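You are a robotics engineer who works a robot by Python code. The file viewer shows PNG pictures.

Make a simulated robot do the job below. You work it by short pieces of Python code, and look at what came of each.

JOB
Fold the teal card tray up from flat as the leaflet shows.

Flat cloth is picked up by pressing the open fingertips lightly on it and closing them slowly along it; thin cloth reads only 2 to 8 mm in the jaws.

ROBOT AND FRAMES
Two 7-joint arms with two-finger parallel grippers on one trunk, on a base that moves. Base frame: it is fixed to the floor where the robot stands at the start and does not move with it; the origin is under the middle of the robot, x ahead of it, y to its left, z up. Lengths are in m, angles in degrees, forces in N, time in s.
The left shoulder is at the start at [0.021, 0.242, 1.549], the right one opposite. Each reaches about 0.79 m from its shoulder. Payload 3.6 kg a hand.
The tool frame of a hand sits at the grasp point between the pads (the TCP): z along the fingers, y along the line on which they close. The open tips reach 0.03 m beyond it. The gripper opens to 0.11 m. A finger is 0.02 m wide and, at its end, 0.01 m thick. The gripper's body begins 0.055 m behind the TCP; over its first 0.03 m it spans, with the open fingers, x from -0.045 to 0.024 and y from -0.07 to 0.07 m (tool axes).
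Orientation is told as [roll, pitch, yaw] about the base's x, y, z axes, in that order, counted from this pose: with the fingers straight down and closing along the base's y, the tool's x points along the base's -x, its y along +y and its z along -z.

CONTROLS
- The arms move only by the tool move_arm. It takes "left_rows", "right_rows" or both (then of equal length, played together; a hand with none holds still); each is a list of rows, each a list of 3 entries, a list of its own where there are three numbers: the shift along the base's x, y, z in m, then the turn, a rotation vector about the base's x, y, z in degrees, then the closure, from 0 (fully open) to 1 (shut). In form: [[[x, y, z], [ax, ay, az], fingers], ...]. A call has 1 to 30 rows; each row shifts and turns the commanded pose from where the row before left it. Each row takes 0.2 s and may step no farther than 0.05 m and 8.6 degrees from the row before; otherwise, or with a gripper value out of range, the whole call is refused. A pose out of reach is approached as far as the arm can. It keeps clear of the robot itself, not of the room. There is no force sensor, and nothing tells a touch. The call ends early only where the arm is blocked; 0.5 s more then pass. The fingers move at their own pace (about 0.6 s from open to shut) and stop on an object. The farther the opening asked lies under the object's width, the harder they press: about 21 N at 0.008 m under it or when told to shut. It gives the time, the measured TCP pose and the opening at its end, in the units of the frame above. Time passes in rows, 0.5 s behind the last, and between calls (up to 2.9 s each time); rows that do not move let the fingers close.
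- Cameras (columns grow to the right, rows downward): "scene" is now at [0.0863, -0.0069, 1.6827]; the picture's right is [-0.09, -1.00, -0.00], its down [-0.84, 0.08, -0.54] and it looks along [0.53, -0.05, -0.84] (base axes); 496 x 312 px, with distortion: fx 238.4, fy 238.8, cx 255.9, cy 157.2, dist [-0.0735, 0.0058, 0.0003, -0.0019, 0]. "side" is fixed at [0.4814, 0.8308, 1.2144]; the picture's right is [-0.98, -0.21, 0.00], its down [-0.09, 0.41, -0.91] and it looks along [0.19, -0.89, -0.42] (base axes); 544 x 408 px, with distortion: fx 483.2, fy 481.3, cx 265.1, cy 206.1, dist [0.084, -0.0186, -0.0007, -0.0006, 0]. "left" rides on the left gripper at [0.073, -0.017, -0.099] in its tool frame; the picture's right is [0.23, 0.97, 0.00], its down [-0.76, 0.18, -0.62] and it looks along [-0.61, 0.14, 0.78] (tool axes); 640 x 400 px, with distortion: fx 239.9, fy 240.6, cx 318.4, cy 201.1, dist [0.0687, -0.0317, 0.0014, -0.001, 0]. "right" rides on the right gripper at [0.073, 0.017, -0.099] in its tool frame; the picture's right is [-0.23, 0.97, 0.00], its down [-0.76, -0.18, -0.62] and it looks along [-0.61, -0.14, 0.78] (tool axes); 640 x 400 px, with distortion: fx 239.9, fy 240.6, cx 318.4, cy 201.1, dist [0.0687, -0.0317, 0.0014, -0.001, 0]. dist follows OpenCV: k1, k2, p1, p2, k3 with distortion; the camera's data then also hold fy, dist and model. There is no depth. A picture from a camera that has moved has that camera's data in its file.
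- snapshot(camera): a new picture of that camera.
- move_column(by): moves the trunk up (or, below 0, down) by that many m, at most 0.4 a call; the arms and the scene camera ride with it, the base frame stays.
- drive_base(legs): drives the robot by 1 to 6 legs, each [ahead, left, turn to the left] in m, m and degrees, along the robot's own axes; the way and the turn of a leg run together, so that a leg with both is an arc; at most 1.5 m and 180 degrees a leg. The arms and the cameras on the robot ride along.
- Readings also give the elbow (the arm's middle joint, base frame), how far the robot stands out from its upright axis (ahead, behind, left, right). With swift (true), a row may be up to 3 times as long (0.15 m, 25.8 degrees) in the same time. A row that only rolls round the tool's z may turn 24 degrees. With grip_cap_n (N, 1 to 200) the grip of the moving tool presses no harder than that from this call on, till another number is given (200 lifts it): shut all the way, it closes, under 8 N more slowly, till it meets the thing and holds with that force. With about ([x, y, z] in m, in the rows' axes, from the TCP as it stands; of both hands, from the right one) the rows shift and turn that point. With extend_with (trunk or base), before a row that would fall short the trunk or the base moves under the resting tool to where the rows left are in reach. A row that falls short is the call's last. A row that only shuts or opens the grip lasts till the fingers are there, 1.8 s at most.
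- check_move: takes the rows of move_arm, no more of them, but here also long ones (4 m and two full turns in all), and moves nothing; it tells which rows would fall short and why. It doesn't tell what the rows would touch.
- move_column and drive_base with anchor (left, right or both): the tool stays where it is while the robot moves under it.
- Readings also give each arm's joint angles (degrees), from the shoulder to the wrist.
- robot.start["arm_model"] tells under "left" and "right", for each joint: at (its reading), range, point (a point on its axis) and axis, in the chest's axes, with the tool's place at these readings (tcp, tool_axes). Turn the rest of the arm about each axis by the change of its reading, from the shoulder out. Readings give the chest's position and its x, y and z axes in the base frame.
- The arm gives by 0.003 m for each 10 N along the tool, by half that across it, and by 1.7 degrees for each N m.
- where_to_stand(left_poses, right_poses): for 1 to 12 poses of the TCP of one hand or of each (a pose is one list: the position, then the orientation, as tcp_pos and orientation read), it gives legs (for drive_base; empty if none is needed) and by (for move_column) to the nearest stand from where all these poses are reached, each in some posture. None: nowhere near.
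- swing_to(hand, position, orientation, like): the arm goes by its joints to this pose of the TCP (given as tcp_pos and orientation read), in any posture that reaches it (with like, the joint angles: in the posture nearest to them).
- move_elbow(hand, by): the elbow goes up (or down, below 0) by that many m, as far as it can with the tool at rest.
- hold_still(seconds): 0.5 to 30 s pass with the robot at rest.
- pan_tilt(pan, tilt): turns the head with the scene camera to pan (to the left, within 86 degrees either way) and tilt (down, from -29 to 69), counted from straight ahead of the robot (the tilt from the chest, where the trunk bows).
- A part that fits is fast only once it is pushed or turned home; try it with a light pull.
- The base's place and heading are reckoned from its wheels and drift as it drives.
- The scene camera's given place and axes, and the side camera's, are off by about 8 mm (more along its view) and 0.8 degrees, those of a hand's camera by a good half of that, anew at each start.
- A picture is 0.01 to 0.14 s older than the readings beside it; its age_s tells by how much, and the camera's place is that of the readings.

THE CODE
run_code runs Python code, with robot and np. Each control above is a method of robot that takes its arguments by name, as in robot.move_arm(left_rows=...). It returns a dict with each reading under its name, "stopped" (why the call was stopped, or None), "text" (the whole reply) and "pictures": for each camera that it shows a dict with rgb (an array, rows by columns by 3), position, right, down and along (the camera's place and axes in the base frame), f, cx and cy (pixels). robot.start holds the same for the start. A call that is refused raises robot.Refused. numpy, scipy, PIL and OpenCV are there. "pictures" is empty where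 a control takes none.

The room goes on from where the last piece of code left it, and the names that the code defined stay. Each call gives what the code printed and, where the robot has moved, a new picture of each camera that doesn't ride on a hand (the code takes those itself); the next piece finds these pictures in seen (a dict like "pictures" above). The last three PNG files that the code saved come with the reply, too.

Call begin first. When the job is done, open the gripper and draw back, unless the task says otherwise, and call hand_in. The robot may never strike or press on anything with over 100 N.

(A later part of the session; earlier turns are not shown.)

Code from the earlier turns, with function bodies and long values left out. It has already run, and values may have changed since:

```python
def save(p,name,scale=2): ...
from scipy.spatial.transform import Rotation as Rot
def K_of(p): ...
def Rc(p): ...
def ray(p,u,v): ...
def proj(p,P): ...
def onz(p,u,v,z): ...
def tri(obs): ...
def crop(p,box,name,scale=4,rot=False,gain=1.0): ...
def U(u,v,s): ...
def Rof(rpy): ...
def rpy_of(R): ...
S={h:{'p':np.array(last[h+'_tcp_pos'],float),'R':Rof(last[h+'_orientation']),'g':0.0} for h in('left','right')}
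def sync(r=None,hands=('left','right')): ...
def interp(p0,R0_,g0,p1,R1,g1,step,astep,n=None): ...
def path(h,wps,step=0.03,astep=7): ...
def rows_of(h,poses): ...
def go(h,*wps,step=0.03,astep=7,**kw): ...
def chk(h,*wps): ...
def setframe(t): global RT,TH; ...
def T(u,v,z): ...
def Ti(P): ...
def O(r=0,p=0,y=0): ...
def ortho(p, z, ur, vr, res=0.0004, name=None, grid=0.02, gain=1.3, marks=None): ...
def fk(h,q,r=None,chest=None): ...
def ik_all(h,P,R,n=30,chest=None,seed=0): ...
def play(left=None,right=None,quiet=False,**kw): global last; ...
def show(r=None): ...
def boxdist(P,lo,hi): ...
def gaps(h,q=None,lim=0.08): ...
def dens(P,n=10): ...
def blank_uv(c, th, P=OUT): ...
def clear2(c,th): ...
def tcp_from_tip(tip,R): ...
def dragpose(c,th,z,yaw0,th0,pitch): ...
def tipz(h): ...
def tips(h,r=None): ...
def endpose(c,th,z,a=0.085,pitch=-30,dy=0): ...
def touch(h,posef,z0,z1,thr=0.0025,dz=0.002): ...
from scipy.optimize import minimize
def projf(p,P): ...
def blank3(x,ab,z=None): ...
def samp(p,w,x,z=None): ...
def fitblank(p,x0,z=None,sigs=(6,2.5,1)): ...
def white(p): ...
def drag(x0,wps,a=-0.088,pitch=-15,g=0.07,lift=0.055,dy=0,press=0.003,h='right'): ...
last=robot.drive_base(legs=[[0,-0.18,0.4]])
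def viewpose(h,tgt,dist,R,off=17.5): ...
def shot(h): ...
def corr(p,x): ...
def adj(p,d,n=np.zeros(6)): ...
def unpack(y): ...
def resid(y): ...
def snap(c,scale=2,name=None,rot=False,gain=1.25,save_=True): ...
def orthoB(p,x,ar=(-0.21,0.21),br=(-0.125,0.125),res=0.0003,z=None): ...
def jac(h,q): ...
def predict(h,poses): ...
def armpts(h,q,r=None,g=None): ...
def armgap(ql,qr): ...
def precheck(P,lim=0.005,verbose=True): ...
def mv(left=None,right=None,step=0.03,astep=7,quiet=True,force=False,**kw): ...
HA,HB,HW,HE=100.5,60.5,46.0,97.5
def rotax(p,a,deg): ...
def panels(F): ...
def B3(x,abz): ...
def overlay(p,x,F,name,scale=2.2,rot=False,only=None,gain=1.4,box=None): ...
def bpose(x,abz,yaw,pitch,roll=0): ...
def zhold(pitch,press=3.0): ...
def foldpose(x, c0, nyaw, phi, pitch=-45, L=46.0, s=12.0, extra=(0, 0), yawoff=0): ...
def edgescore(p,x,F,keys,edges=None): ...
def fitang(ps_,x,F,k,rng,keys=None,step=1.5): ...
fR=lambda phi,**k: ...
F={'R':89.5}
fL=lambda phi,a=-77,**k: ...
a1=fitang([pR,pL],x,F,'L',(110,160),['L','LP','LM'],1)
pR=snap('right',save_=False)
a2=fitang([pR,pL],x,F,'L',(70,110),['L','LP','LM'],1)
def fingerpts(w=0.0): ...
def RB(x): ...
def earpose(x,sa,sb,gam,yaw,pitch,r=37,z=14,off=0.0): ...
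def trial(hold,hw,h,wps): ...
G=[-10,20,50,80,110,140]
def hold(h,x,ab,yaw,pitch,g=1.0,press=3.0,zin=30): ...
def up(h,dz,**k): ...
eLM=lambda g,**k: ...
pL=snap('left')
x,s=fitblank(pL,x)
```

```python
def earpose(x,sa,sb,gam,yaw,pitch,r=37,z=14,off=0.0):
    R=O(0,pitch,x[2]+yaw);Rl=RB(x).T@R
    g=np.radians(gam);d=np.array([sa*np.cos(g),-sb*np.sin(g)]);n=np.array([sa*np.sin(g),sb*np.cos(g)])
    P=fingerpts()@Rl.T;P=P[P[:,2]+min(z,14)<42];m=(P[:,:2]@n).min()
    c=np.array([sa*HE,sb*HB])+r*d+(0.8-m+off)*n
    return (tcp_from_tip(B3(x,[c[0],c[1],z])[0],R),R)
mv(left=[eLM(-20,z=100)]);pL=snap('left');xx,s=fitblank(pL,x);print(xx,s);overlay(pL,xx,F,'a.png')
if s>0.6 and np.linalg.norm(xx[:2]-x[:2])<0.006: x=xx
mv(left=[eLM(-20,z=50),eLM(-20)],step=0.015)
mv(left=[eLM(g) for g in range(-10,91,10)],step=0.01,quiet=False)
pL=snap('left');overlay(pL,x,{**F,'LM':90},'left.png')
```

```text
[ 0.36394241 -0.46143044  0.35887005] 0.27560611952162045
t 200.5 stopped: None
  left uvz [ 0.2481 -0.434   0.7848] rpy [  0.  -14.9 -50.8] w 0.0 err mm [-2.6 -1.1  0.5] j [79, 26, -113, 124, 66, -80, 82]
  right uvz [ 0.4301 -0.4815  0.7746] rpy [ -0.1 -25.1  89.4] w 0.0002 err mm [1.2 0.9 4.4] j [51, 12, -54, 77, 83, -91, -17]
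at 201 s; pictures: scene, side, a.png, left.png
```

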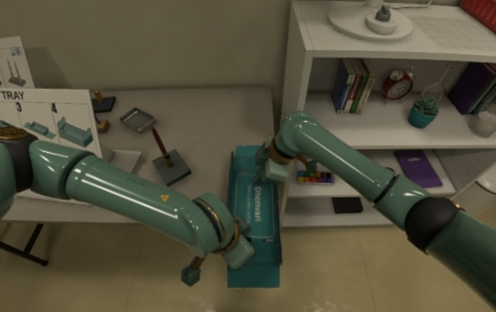

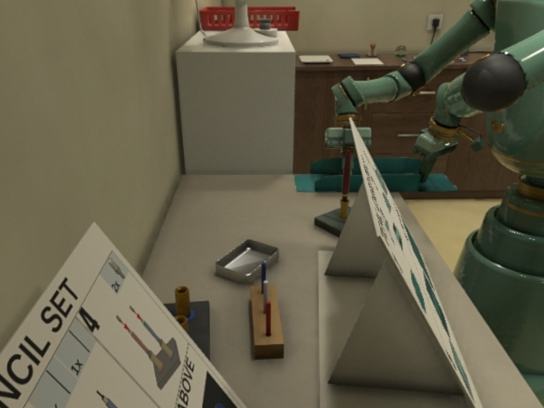

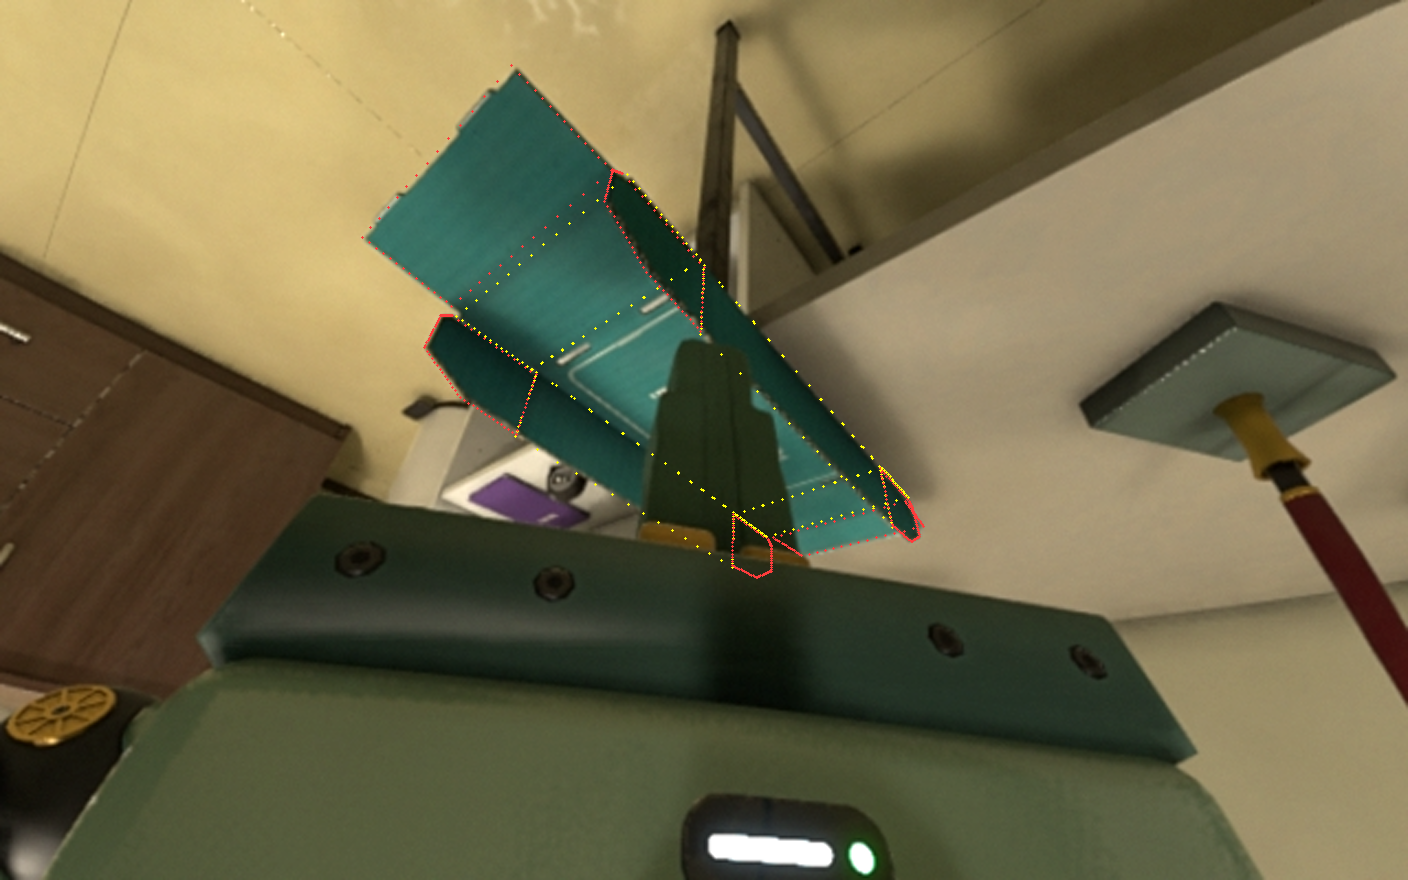

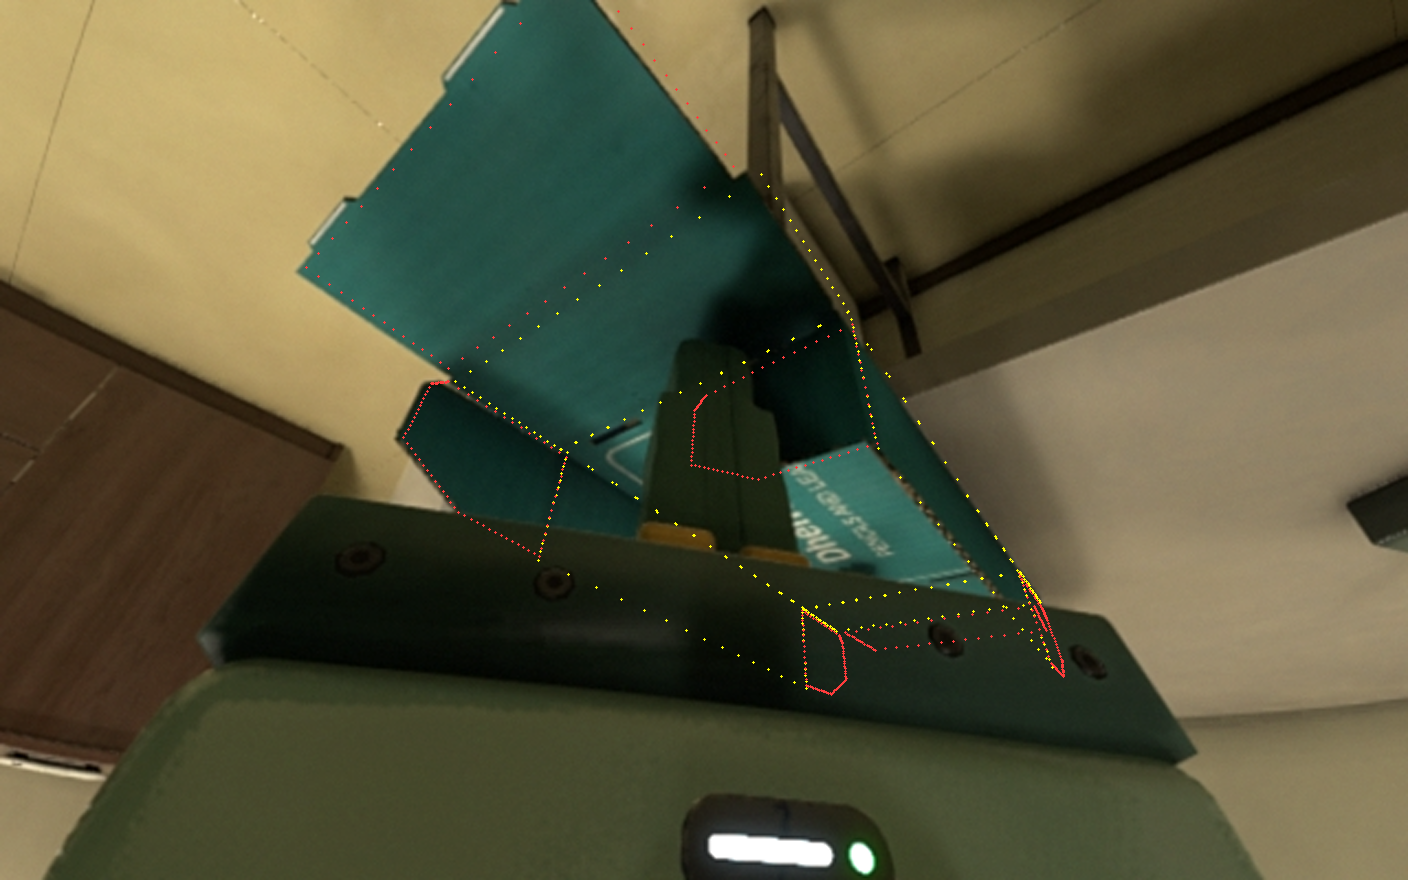

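```python
def fitall(ps_,x,F,free,keys=None,iters=2):
    # coordinate search on the edge score; free: names among u,v,th and hinge names
    if isinstance(ps_,dict): ps_=[ps_]
    keys=keys or ['L','R','LP','LM','RP','RM','P','M','Pi','Mi'];x=np.array(x,float);F=dict(F)
    f=lambda x,F:sum(edgescore(p,x,F,keys) for p in ps_)
    pf=[k for k in free if k in('u','v','th')]
    if pf:
        idx=[('u','v','th').index(k) for k in pf];sc=np.array([0.001,0.001,0.5])[idx];best=None
        rng=np.random.default_rng(0)
        def g(d):
            y=x.copy();y[idx]+=d*sc;return -f(y,F)
        c=sorted([np.zeros(len(idx))]+[rng.normal(0,2,len(idx)) for i in range(40)],key=g)[:2]
        best=min((minimize(g,d,method='Nelder-Mead',options=dict(initial_simplex=np.r_[[d],d+np.eye(len(idx))*0.7],xatol=0.1,fatol=1e-3,maxfev=60)) for d in c),key=lambda r:r.fun)
        x[idx]+=best.x*sc
    return x,round(f(x,F)/len(ps_),2)
mv(left=[eLM(g) for g in (100,110,120,130,138)],step=0.01,quiet=False)
pL=snap('left');overlay(pL,x,{**F,'LM':138},'a.png')
mv(left=[eLM(g) for g in range(130,59,-10)]+[eLM(60,z=60)],step=0.015)
mv(left=[bpose(x,(-85,75,95),-40,-5)])
pL=snap('left');xx,s=fitall(pL,x,{**F,'LM':90},['u','v','th']);print(xx,s);a=fitang(pL,xx,F,'LM',(50,120));overlay(pL,xx,{**F,'LM':a},'left.png')
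```

```text
t 201.9 stopped: None
  left uvz [ 0.2793 -0.4346  0.7844] rpy [  0.  -15.  -50.8] w 0.0 err mm [-1.2 -0.2  0.1] j [81, 26, -111, 119, 69, -76, 76]
  right uvz [ 0.4301 -0.4815  0.7746] rpy [ -0.2 -25.1  89.4] w 0.0002 err mm [1.2 0.9 4.4] j [51, 12, -54, 77, 83, -91, -17]
[ 0.36653935 -0.46350511  0.41369104] 0.7
 fit LM [(87.5, 1.21), (105.5, 0.43), (111.5, 0.4)]
at 206 s; pictures: scene, side, a.png, left.png
```

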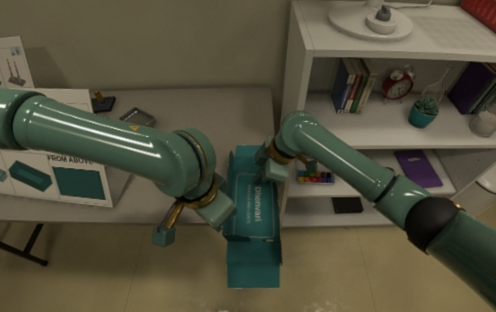

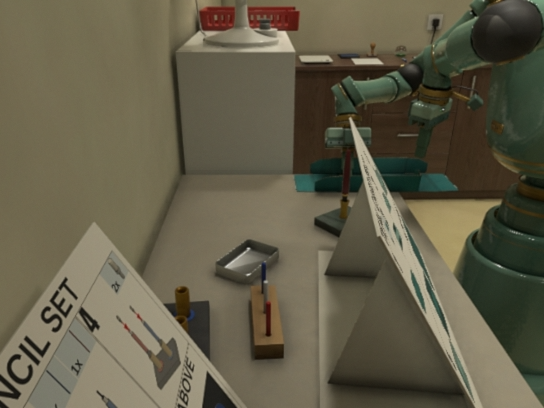

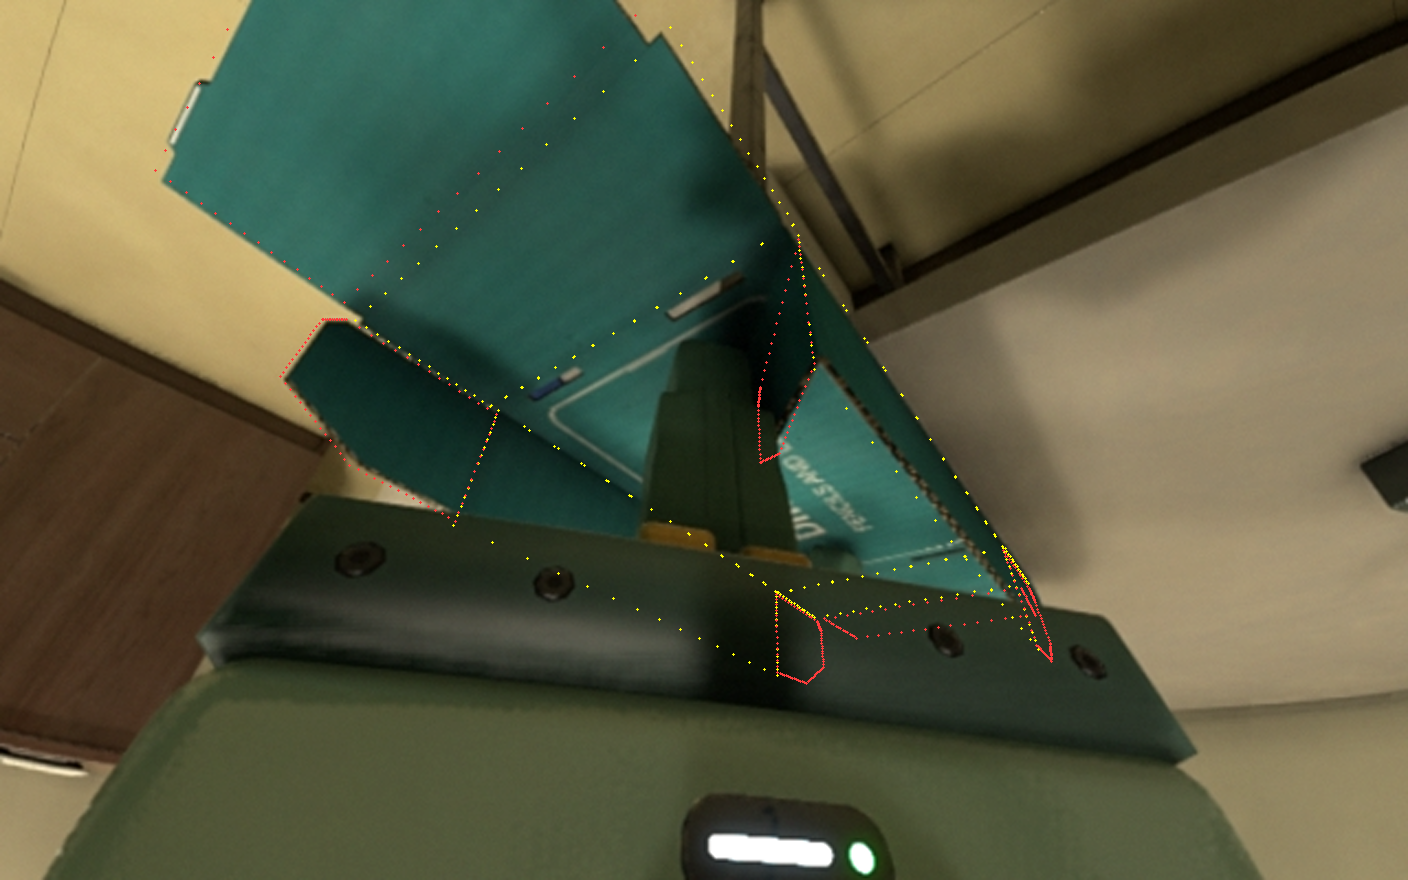

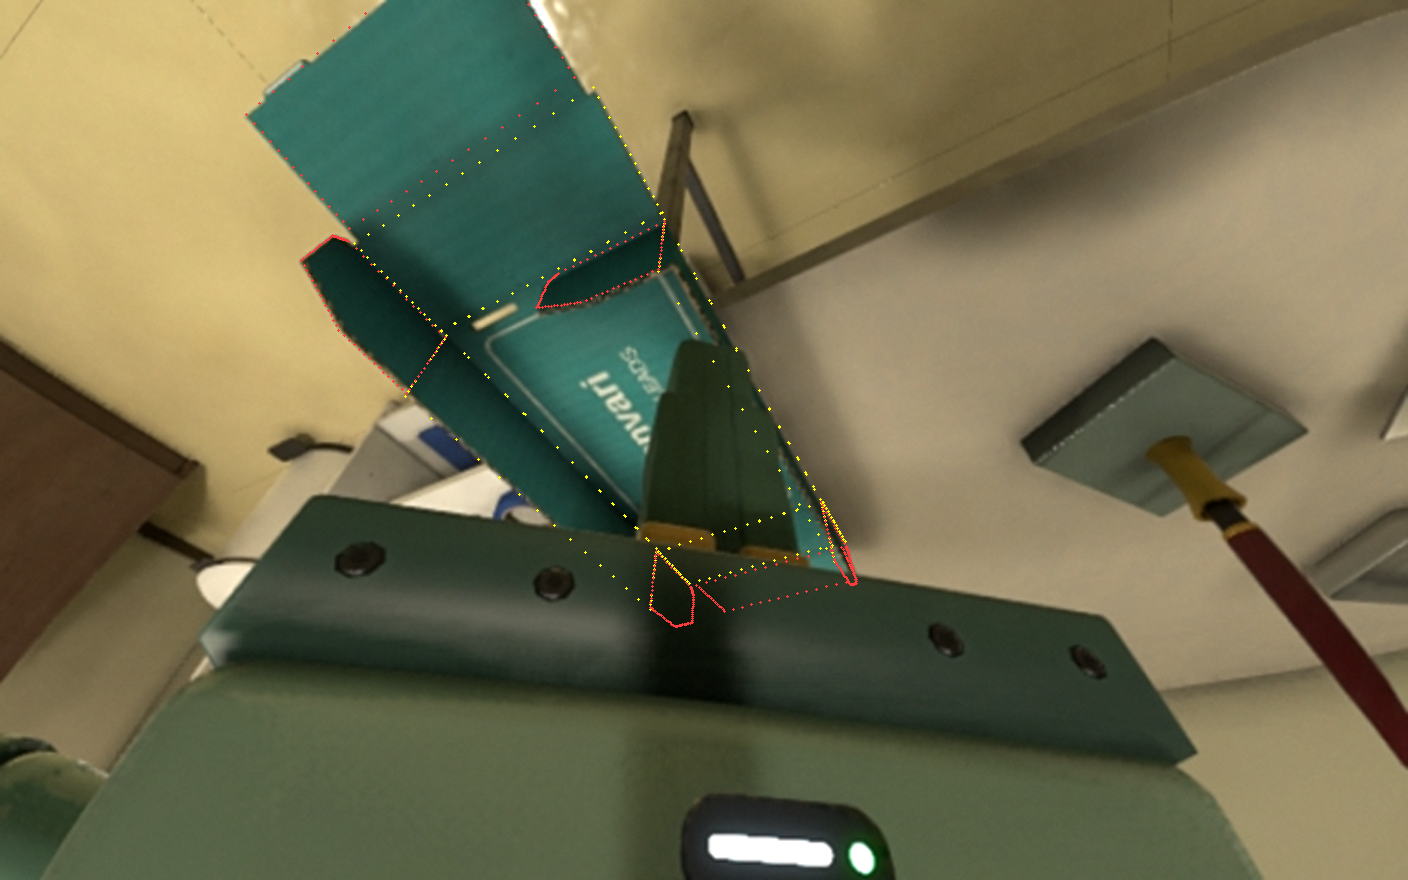

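```python
x=xx;F['LM']=87.5
mv(left=[bpose(x,(-60,130,130),-40,-10)])
up('right',0.025,step=0.008)
hold('right',x,(-28,-5),42,-28)
eLP=lambda g,**k:earpose(x,1,1,g,-20,0,**k)
mv(left=[bpose(x,(60,100,110),-25,0),eLP(-20,z=90)]);print(gaps('left'),armgap(last['left_joint angles'],last['right_joint angles']))
pL=snap('left');pR=snap('right');xx,s=fitall([pL,pR],x,F,['u','v','th']);print(xx,s);overlay(pL,xx,F,'left.png');overlay(pR,xx,F,'right.png')
```

```text
right hold press mm 3.7
{'pen': (0.058, 'body')} (0.123, 'body', 'body')
[ 0.36647049 -0.46185198  0.09162608] 0.63
at 215 s; pictures: scene, side, left.png, right.png
```

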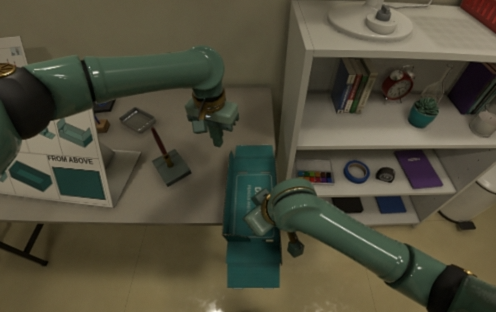

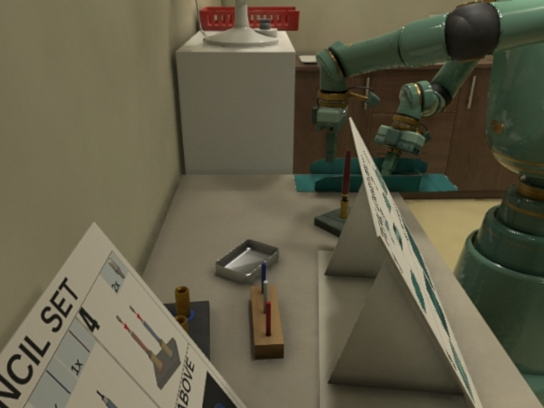

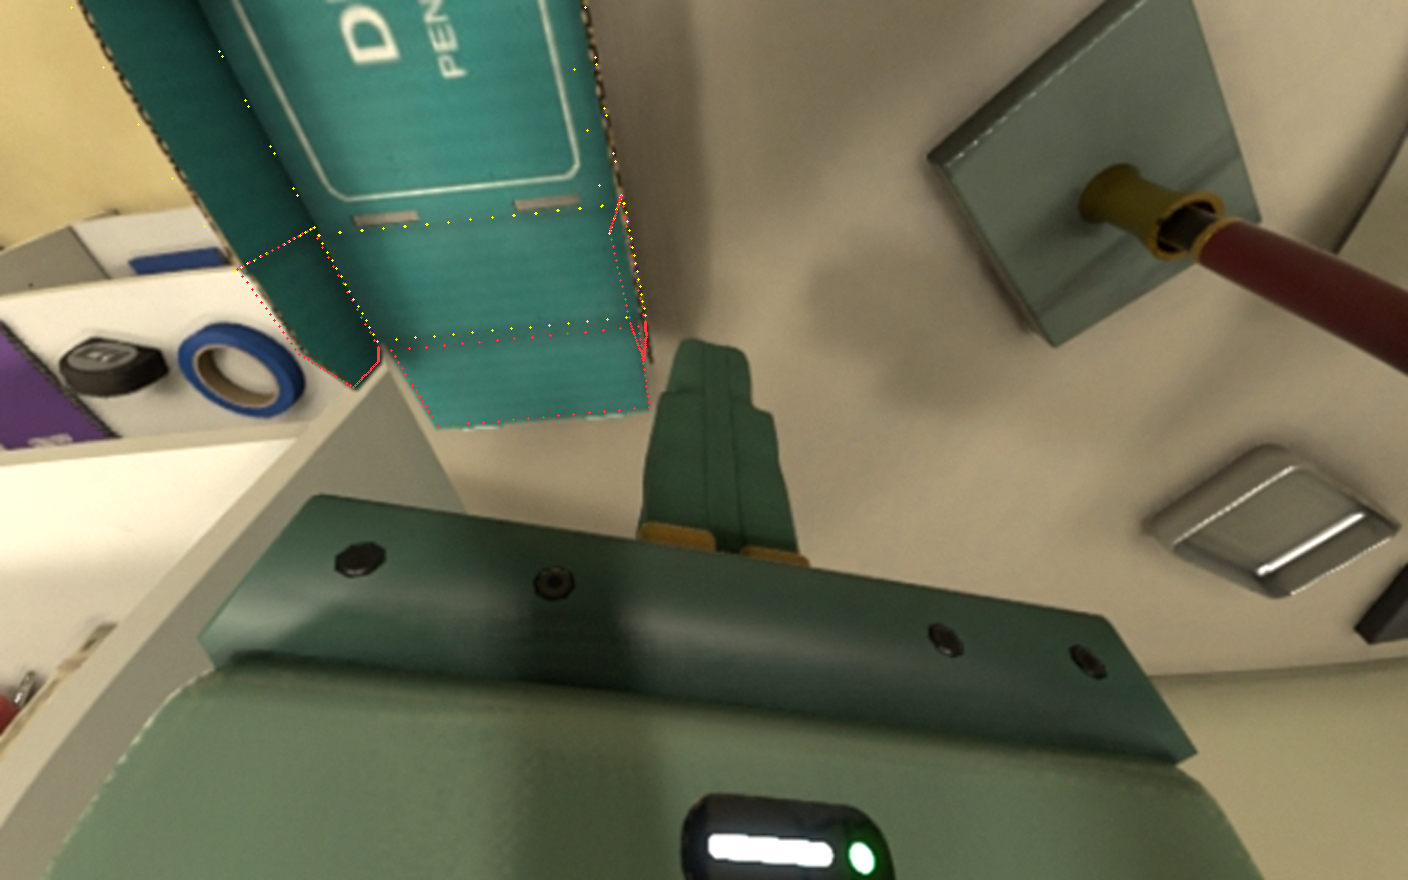

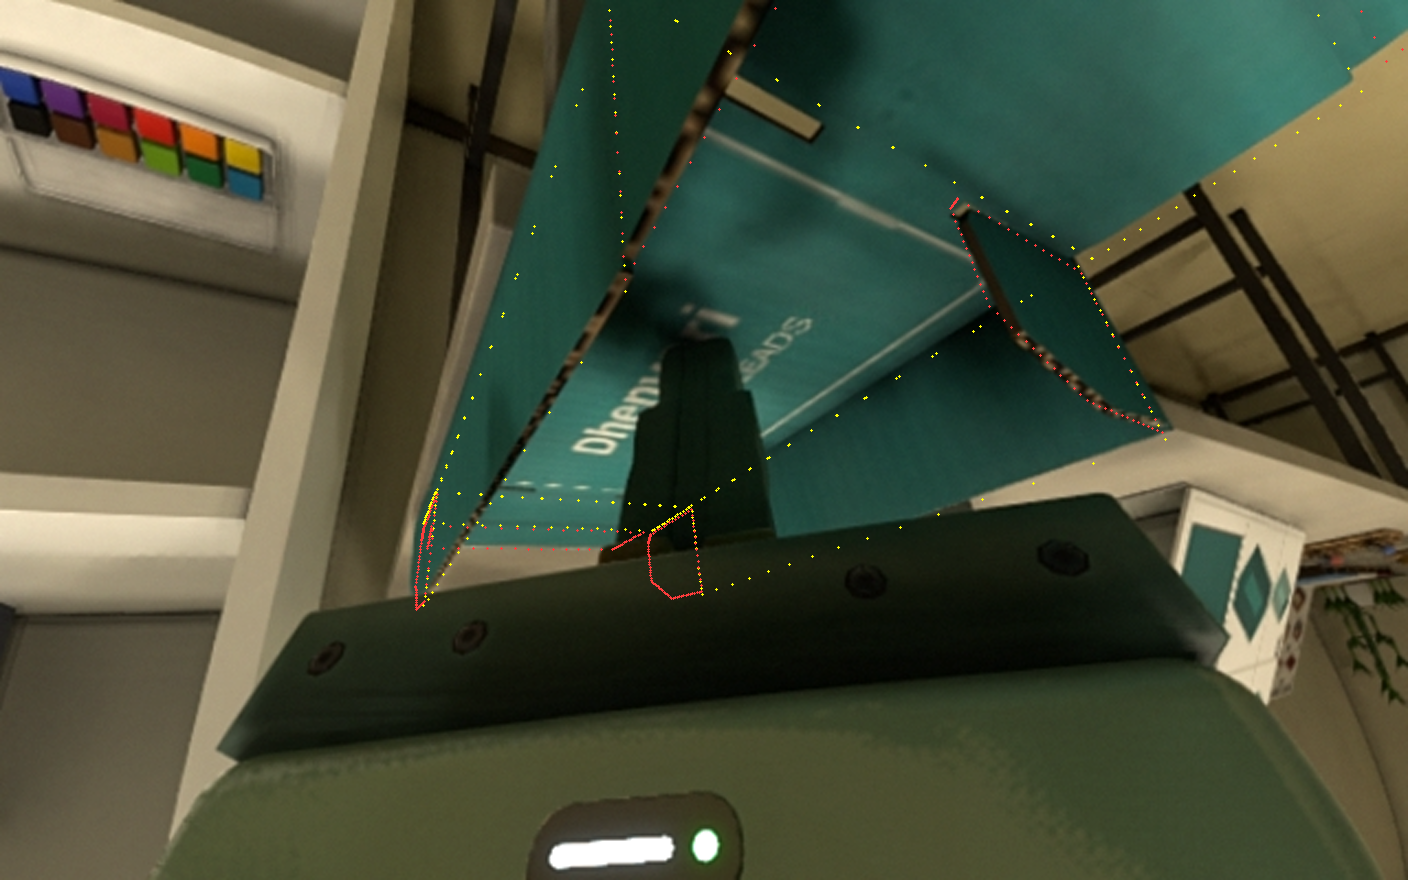

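```python
x=np.array([0.3665,-0.4625,0.2])
mv(left=[eLP(-20,z=50),eLP(-20)],step=0.015)
mv(left=[eLP(g) for g in list(range(-10,131,10))+[137]],step=0.01,quiet=False)
pL=snap('left');overlay(pL,x,{**F,'LP':137},'a.png')
mv(left=[eLP(g) for g in range(130,59,-10)]+[eLP(60,z=60)],step=0.015)
mv(left=[bpose(x,(125,30,95),-20,0)])
pL=snap('left');xx,s=fitblank(pL,x);print(xx,s);a=fitang(pL,xx,F,'LP',(50,120));fitang(pL,xx,F,'L',(75,105),step=1);fitang(pL,xx,F,'R',(75,105),step=1);overlay(pL,xx,{**F,'LP':a},'left.png')
```

```text
precheck {'arms': (0.029, 'body', 'body')}
t 220.0 stopped: None
  left uvz [ 0.4456 -0.4411  0.7871] rpy [  0.1  -0.1 -19.6] w 0.0 err mm [-2.2 -2.4  1.8] j [86, 9, -107, 70, 107, -81, 67]
  right uvz [ 0.3289 -0.4776  0.7734] rpy [ -0.1 -28.3  42.4] w 0.0002 err mm [0.7 0.6 3.5] j [30, 17, -58, 111, 46, -95, 50]
  precheck {'arms': (0.032, 'body', 'body')}
[ 0.36850637 -0.46350215 -0.34442397] 0.980084952080892
 fit LP [(90.5, 1.16), (101.0, 0.82), (104.0, 0.82)]
 fit L [(88.0, 1.33), (92.0, 0.59), (100.0, 0.37)]
 fit R [(90.0, 1.04), (93.0, 0.96), (75.0, 0.3)]
at 224 s; pictures: scene, side, a.png, left.png
```

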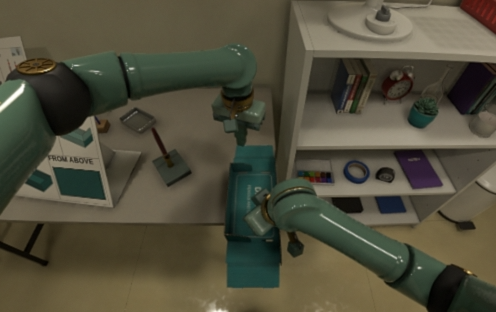

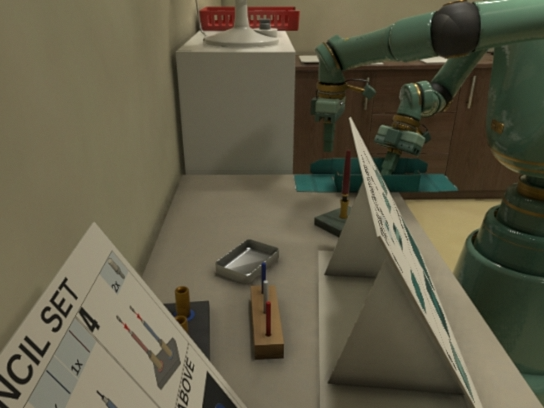

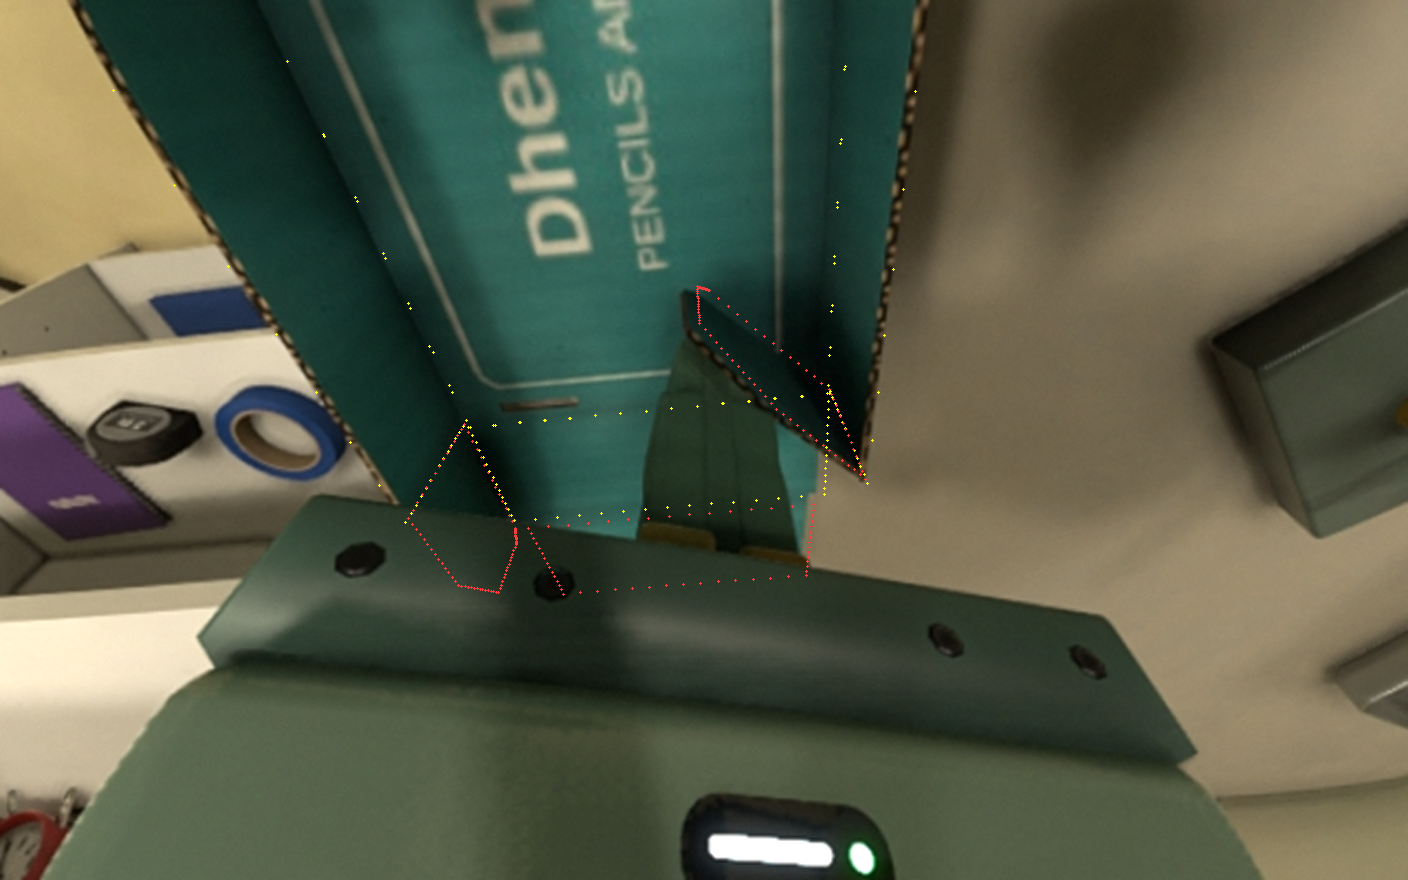

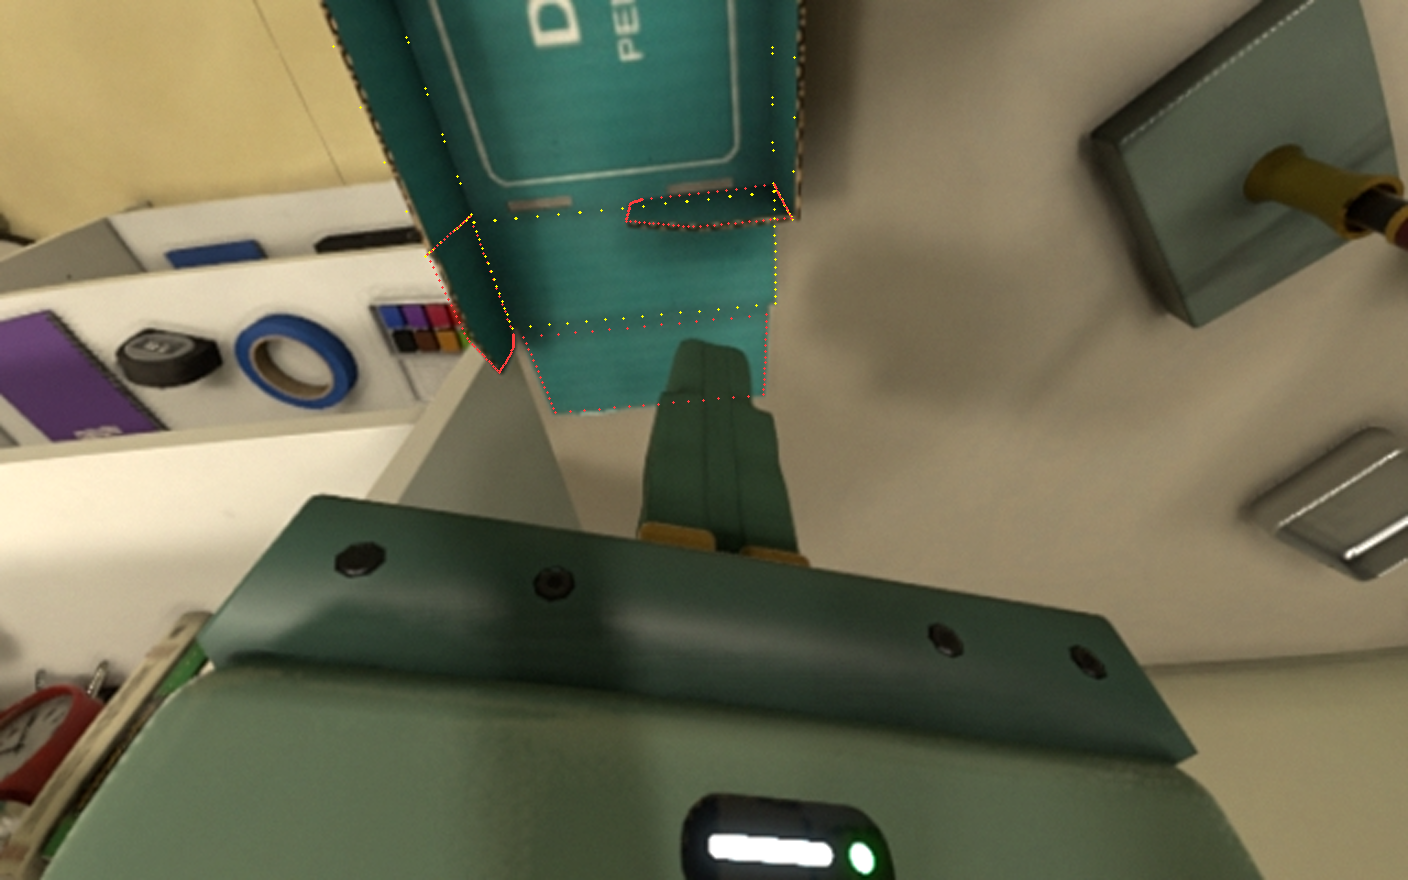

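```python
x=xx;F.update(LP=90,L=89,R=91)
mv(left=[bpose(x,(20,110,130),-30,-15)])
up('right',0.02,step=0.008);mv(right=[bpose(x,(-28,-5,70),42,-28),bpose(x,(-20,-170,110),30,-20)])
mv(left=[bpose(x,(-28,5,80),-42,-28)])
hold('left',x,(-28,5),-45,-29)
for yaw,pitch in((0,-12),(20,-12),(20,-5),(-10,-8),(40,-10)):
    print('RP',yaw,pitch,trial('left',(S['left']['p'],S['left']['R']),'right',[earpose(x,1,-1,g,yaw,pitch) for g in [-20]+G]))
```

```text
left hold press mm 3.7
RP 0 -12 ((-0.008, 'body', 'cam'), {'shelf': (0.033, 'body')}, np.float64(0.0001), array([  51.,    5.,  -45.,   73.,   60., -111.,   76.]), array([  47.,   -2.,  -48.,   76.,   57., -116.,   86.]))
RP 20 -12 ((0.011, 'body', 'body'), {'shelf': (0.015, 'body')}, np.float64(0.0001), array([  51.,    7.,  -45.,   73.,   63., -107.,   54.]), array([  47.,    1.,  -48.,   78.,   60., -112.,   65.]))
RP 20 -5 ((0.02, 'body', 'body'), {'shelf': (0.002, 'body')}, np.float64(0.0002), array([  55.,    5.,  -45.,   65.,   69., -113.,   55.]), array([  51.,   -1.,  -49.,   70.,   67., -118.,   66.]))
RP -10 -8 ((-0.006, 'body', 'cam'), {'shelf': (0.032, 'body')}, np.float64(0.0002), array([  53.,    3.,  -44.,   67.,   63., -114.,   86.]), array([  50.,   -3.,  -48.,   71.,   61., -120.,   97.]))
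RP 40 -10 ((0.011, 'body', 'body'), {'shelf': (-0.007, 'body')}, np.float64(0.0001), array([  53.,    7.,  -45.,   70.,   68., -107.,   32.]), array([  49.,    2.,  -48.,   76.,   66., -112.,   44.]))
at 232 s; pictures: scene, side
```

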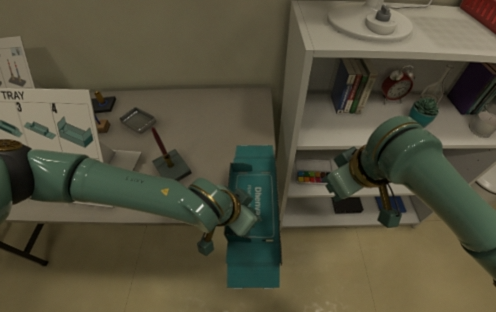

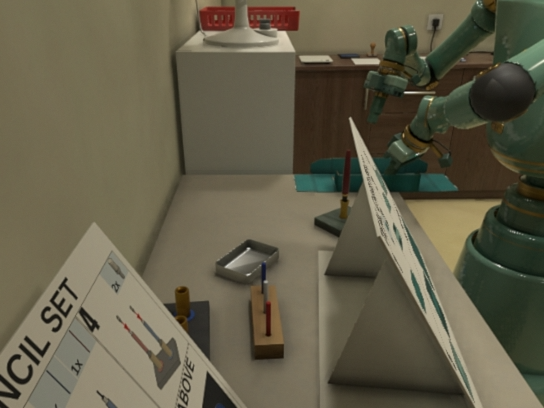

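```python
def eRP(g,**k): return earpose(x,1,-1,g,np.interp(g,[40,125],[-3,25]),np.interp(g,[30,120],[-13,0]),**k)
r=trial('left',(S['left']['p'],S['left']['R']),'right',[eRP(g) for g in range(-20,141,10)]);print(r)
assert r[0][0]>0.015 and r[1].get('shelf',(1,))[0]>0.02
mv(right=[eRP(-20,z=90)]);pR=snap('right');xx,s=fitblank(pR,x);print(xx,s);overlay(pR,xx,F,'a.png');print(gaps('right'))
if s>0.8 and np.linalg.norm(xx[:2]-x[:2])<0.006: x=(xx+x)/2
mv(right=[eRP(-20,z=50),eRP(-20)],step=0.015)
mv(right=[eRP(g) for g in list(range(-10,131,10))+[136]],step=0.01,quiet=False)
mv(right=[eRP(g) for g in range(130,59,-10)]+[eRP(60,z=60)],step=0.015)
mv(right=[bpose(x,(115,-10,95),10,-3)])
pR=snap('right');xx,s=fitblank(pR,x);print(xx,s);a=fitang(pR,xx,F,'RP',(50,120));fitang(pR,xx,F,'L',(75,105),step=1);fitang(pR,xx,F,'R',(75,105),step=1);overlay(pR,xx,{**F,'RP':a},'right.png')
```

```text
((0.022, 'body', 'body'), {'shelf': (0.031, 'body')}, np.float64(0.0003), array([  50.,    5.,  -45.,   73.,   58., -111.,   80.]), array([  54.,   -3.,  -47.,   64.,   71., -122.,   61.]))
[ 0.36783059 -0.4650641  -0.05068972] 0.9341038109412503
{'shelf': (0.051, 'body'), 'fan': (0.067, 'fore')}
  precheck {'arms': (0.024, 'body', 'body')}
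t 239.3 stopped: None
  left uvz [ 0.3271 -0.4496  0.7726] rpy [ -0.2 -29.3 -45.6] w 0.0 err mm [-3.3 -1.6  2.8] j [76, 28, -110, 114, 48, -64, 78]
  right uvz [ 0.4481 -0.4874  0.7859] rpy [-0.3 -0.1 24.6] w 0.0002 err mm [-1.3  1.1  0.6] j [55, -2, -50, 64, 74, -121, 62]
  precheck {'arms': (0.027, 'body', 'body')}
[ 0.36273512 -0.46121602  4.37456098] 0.9721738535597881
 fit RP [(90.5, 0.9), (102.5, 0.58), (114.5, 0.45)]
 fit L [(88.0, 1.28), (105.0, 0.42), (80.0, 0.37)]
 fit R [(82.0, 1.15), (79.0, 1.06), (103.0, 0.72)]
at 243 s; pictures: scene, side, a.png, right.png
```

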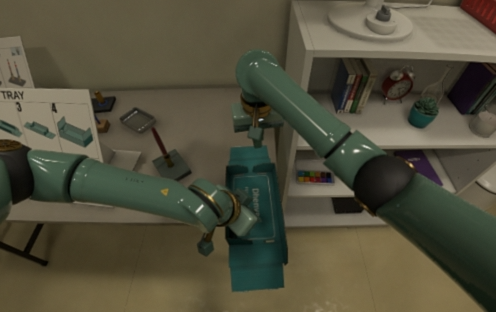

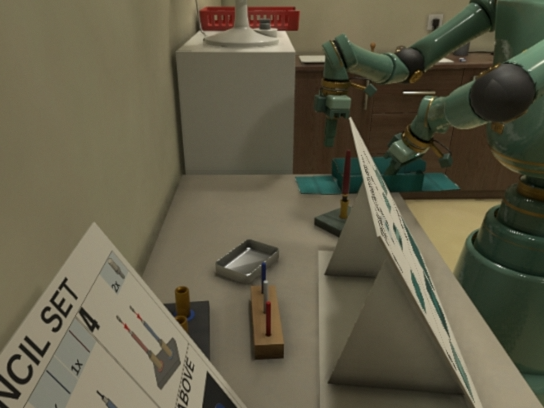

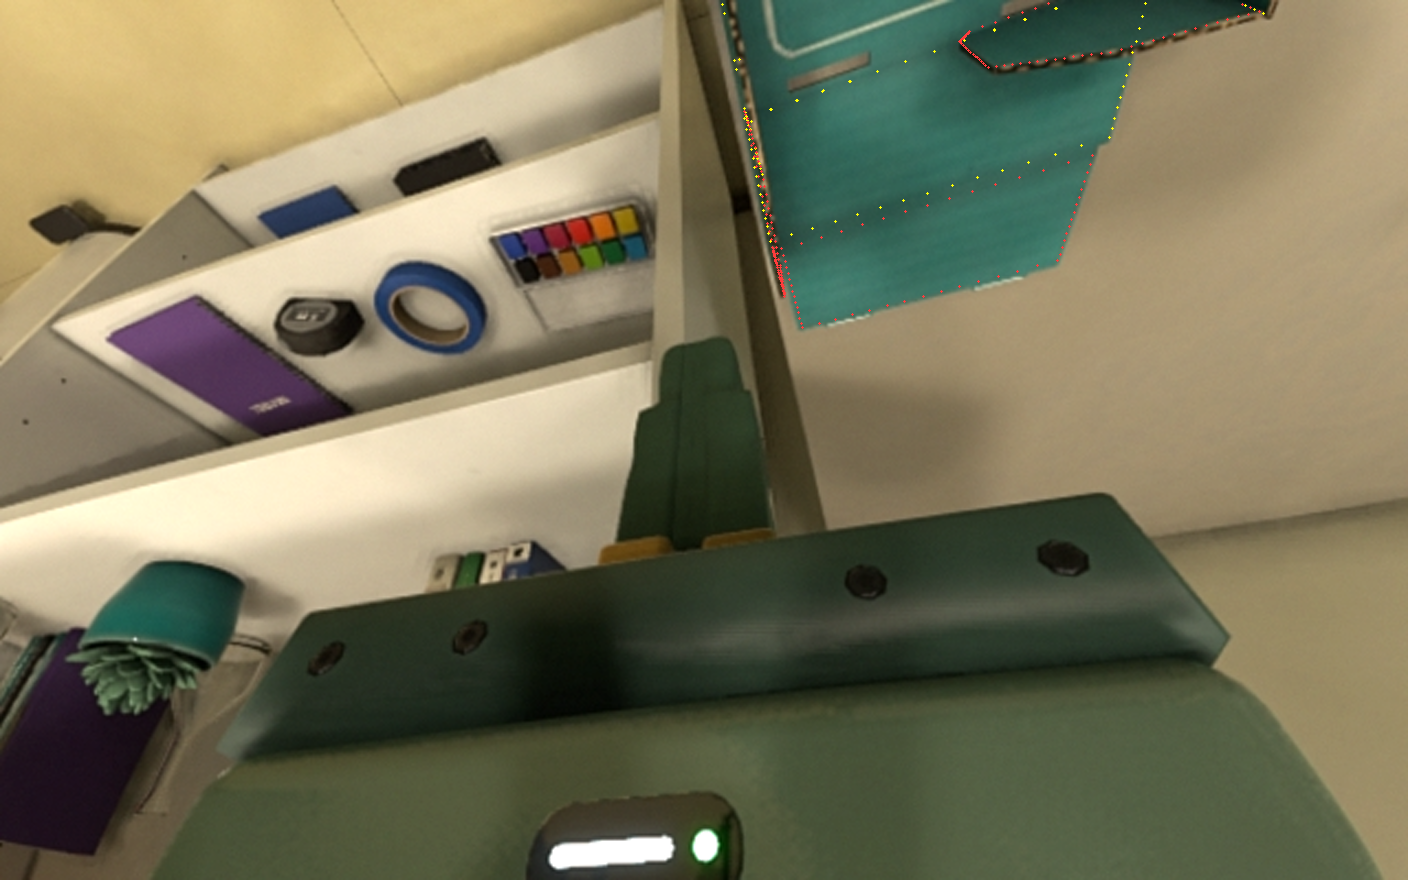

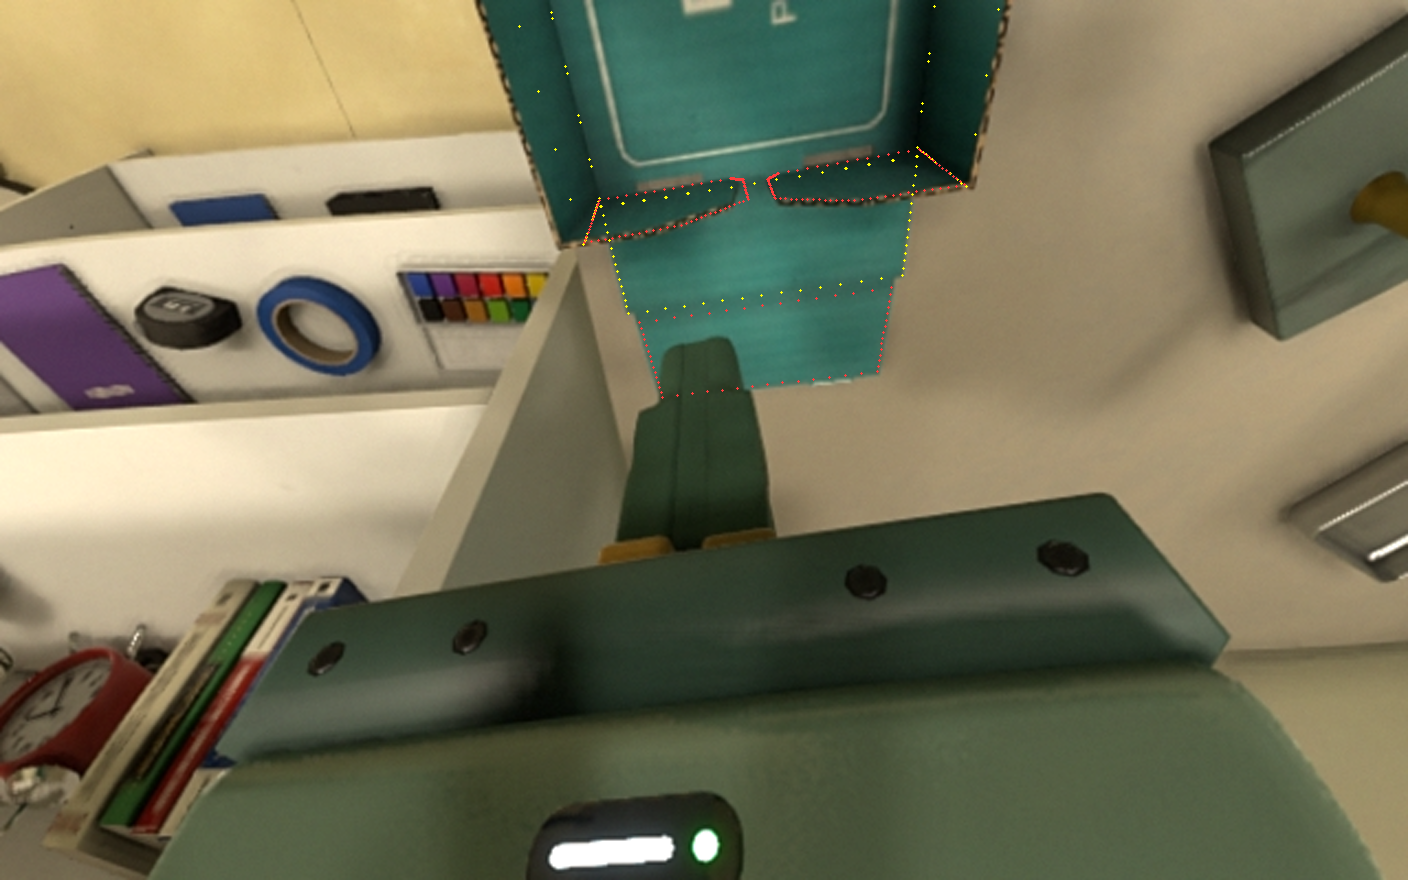

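```python
x=xx;F.update(RP=90.5,R=81,L=88.5)
overlay(pR,x,F,'a.png',scale=5,box=(190,0,480,140))
mv(right=[bpose(x,(100,-120,100),20,-10),bpose(x,(40,-130,60),70,-35)])
pR=snap('right');fitang(pR,x,F,'R',(70,105),['R','RM','RP'],step=1);overlay(pR,x,F,'right.png')
pL=snap('left');overlay(pL,x,F,'left.png')
```

```text
fit R [(82.0, 0.85), (87.0, 0.69), (93.0, 0.67)]
at 246 s; pictures: scene, side, a.png, right.png, left.png
```

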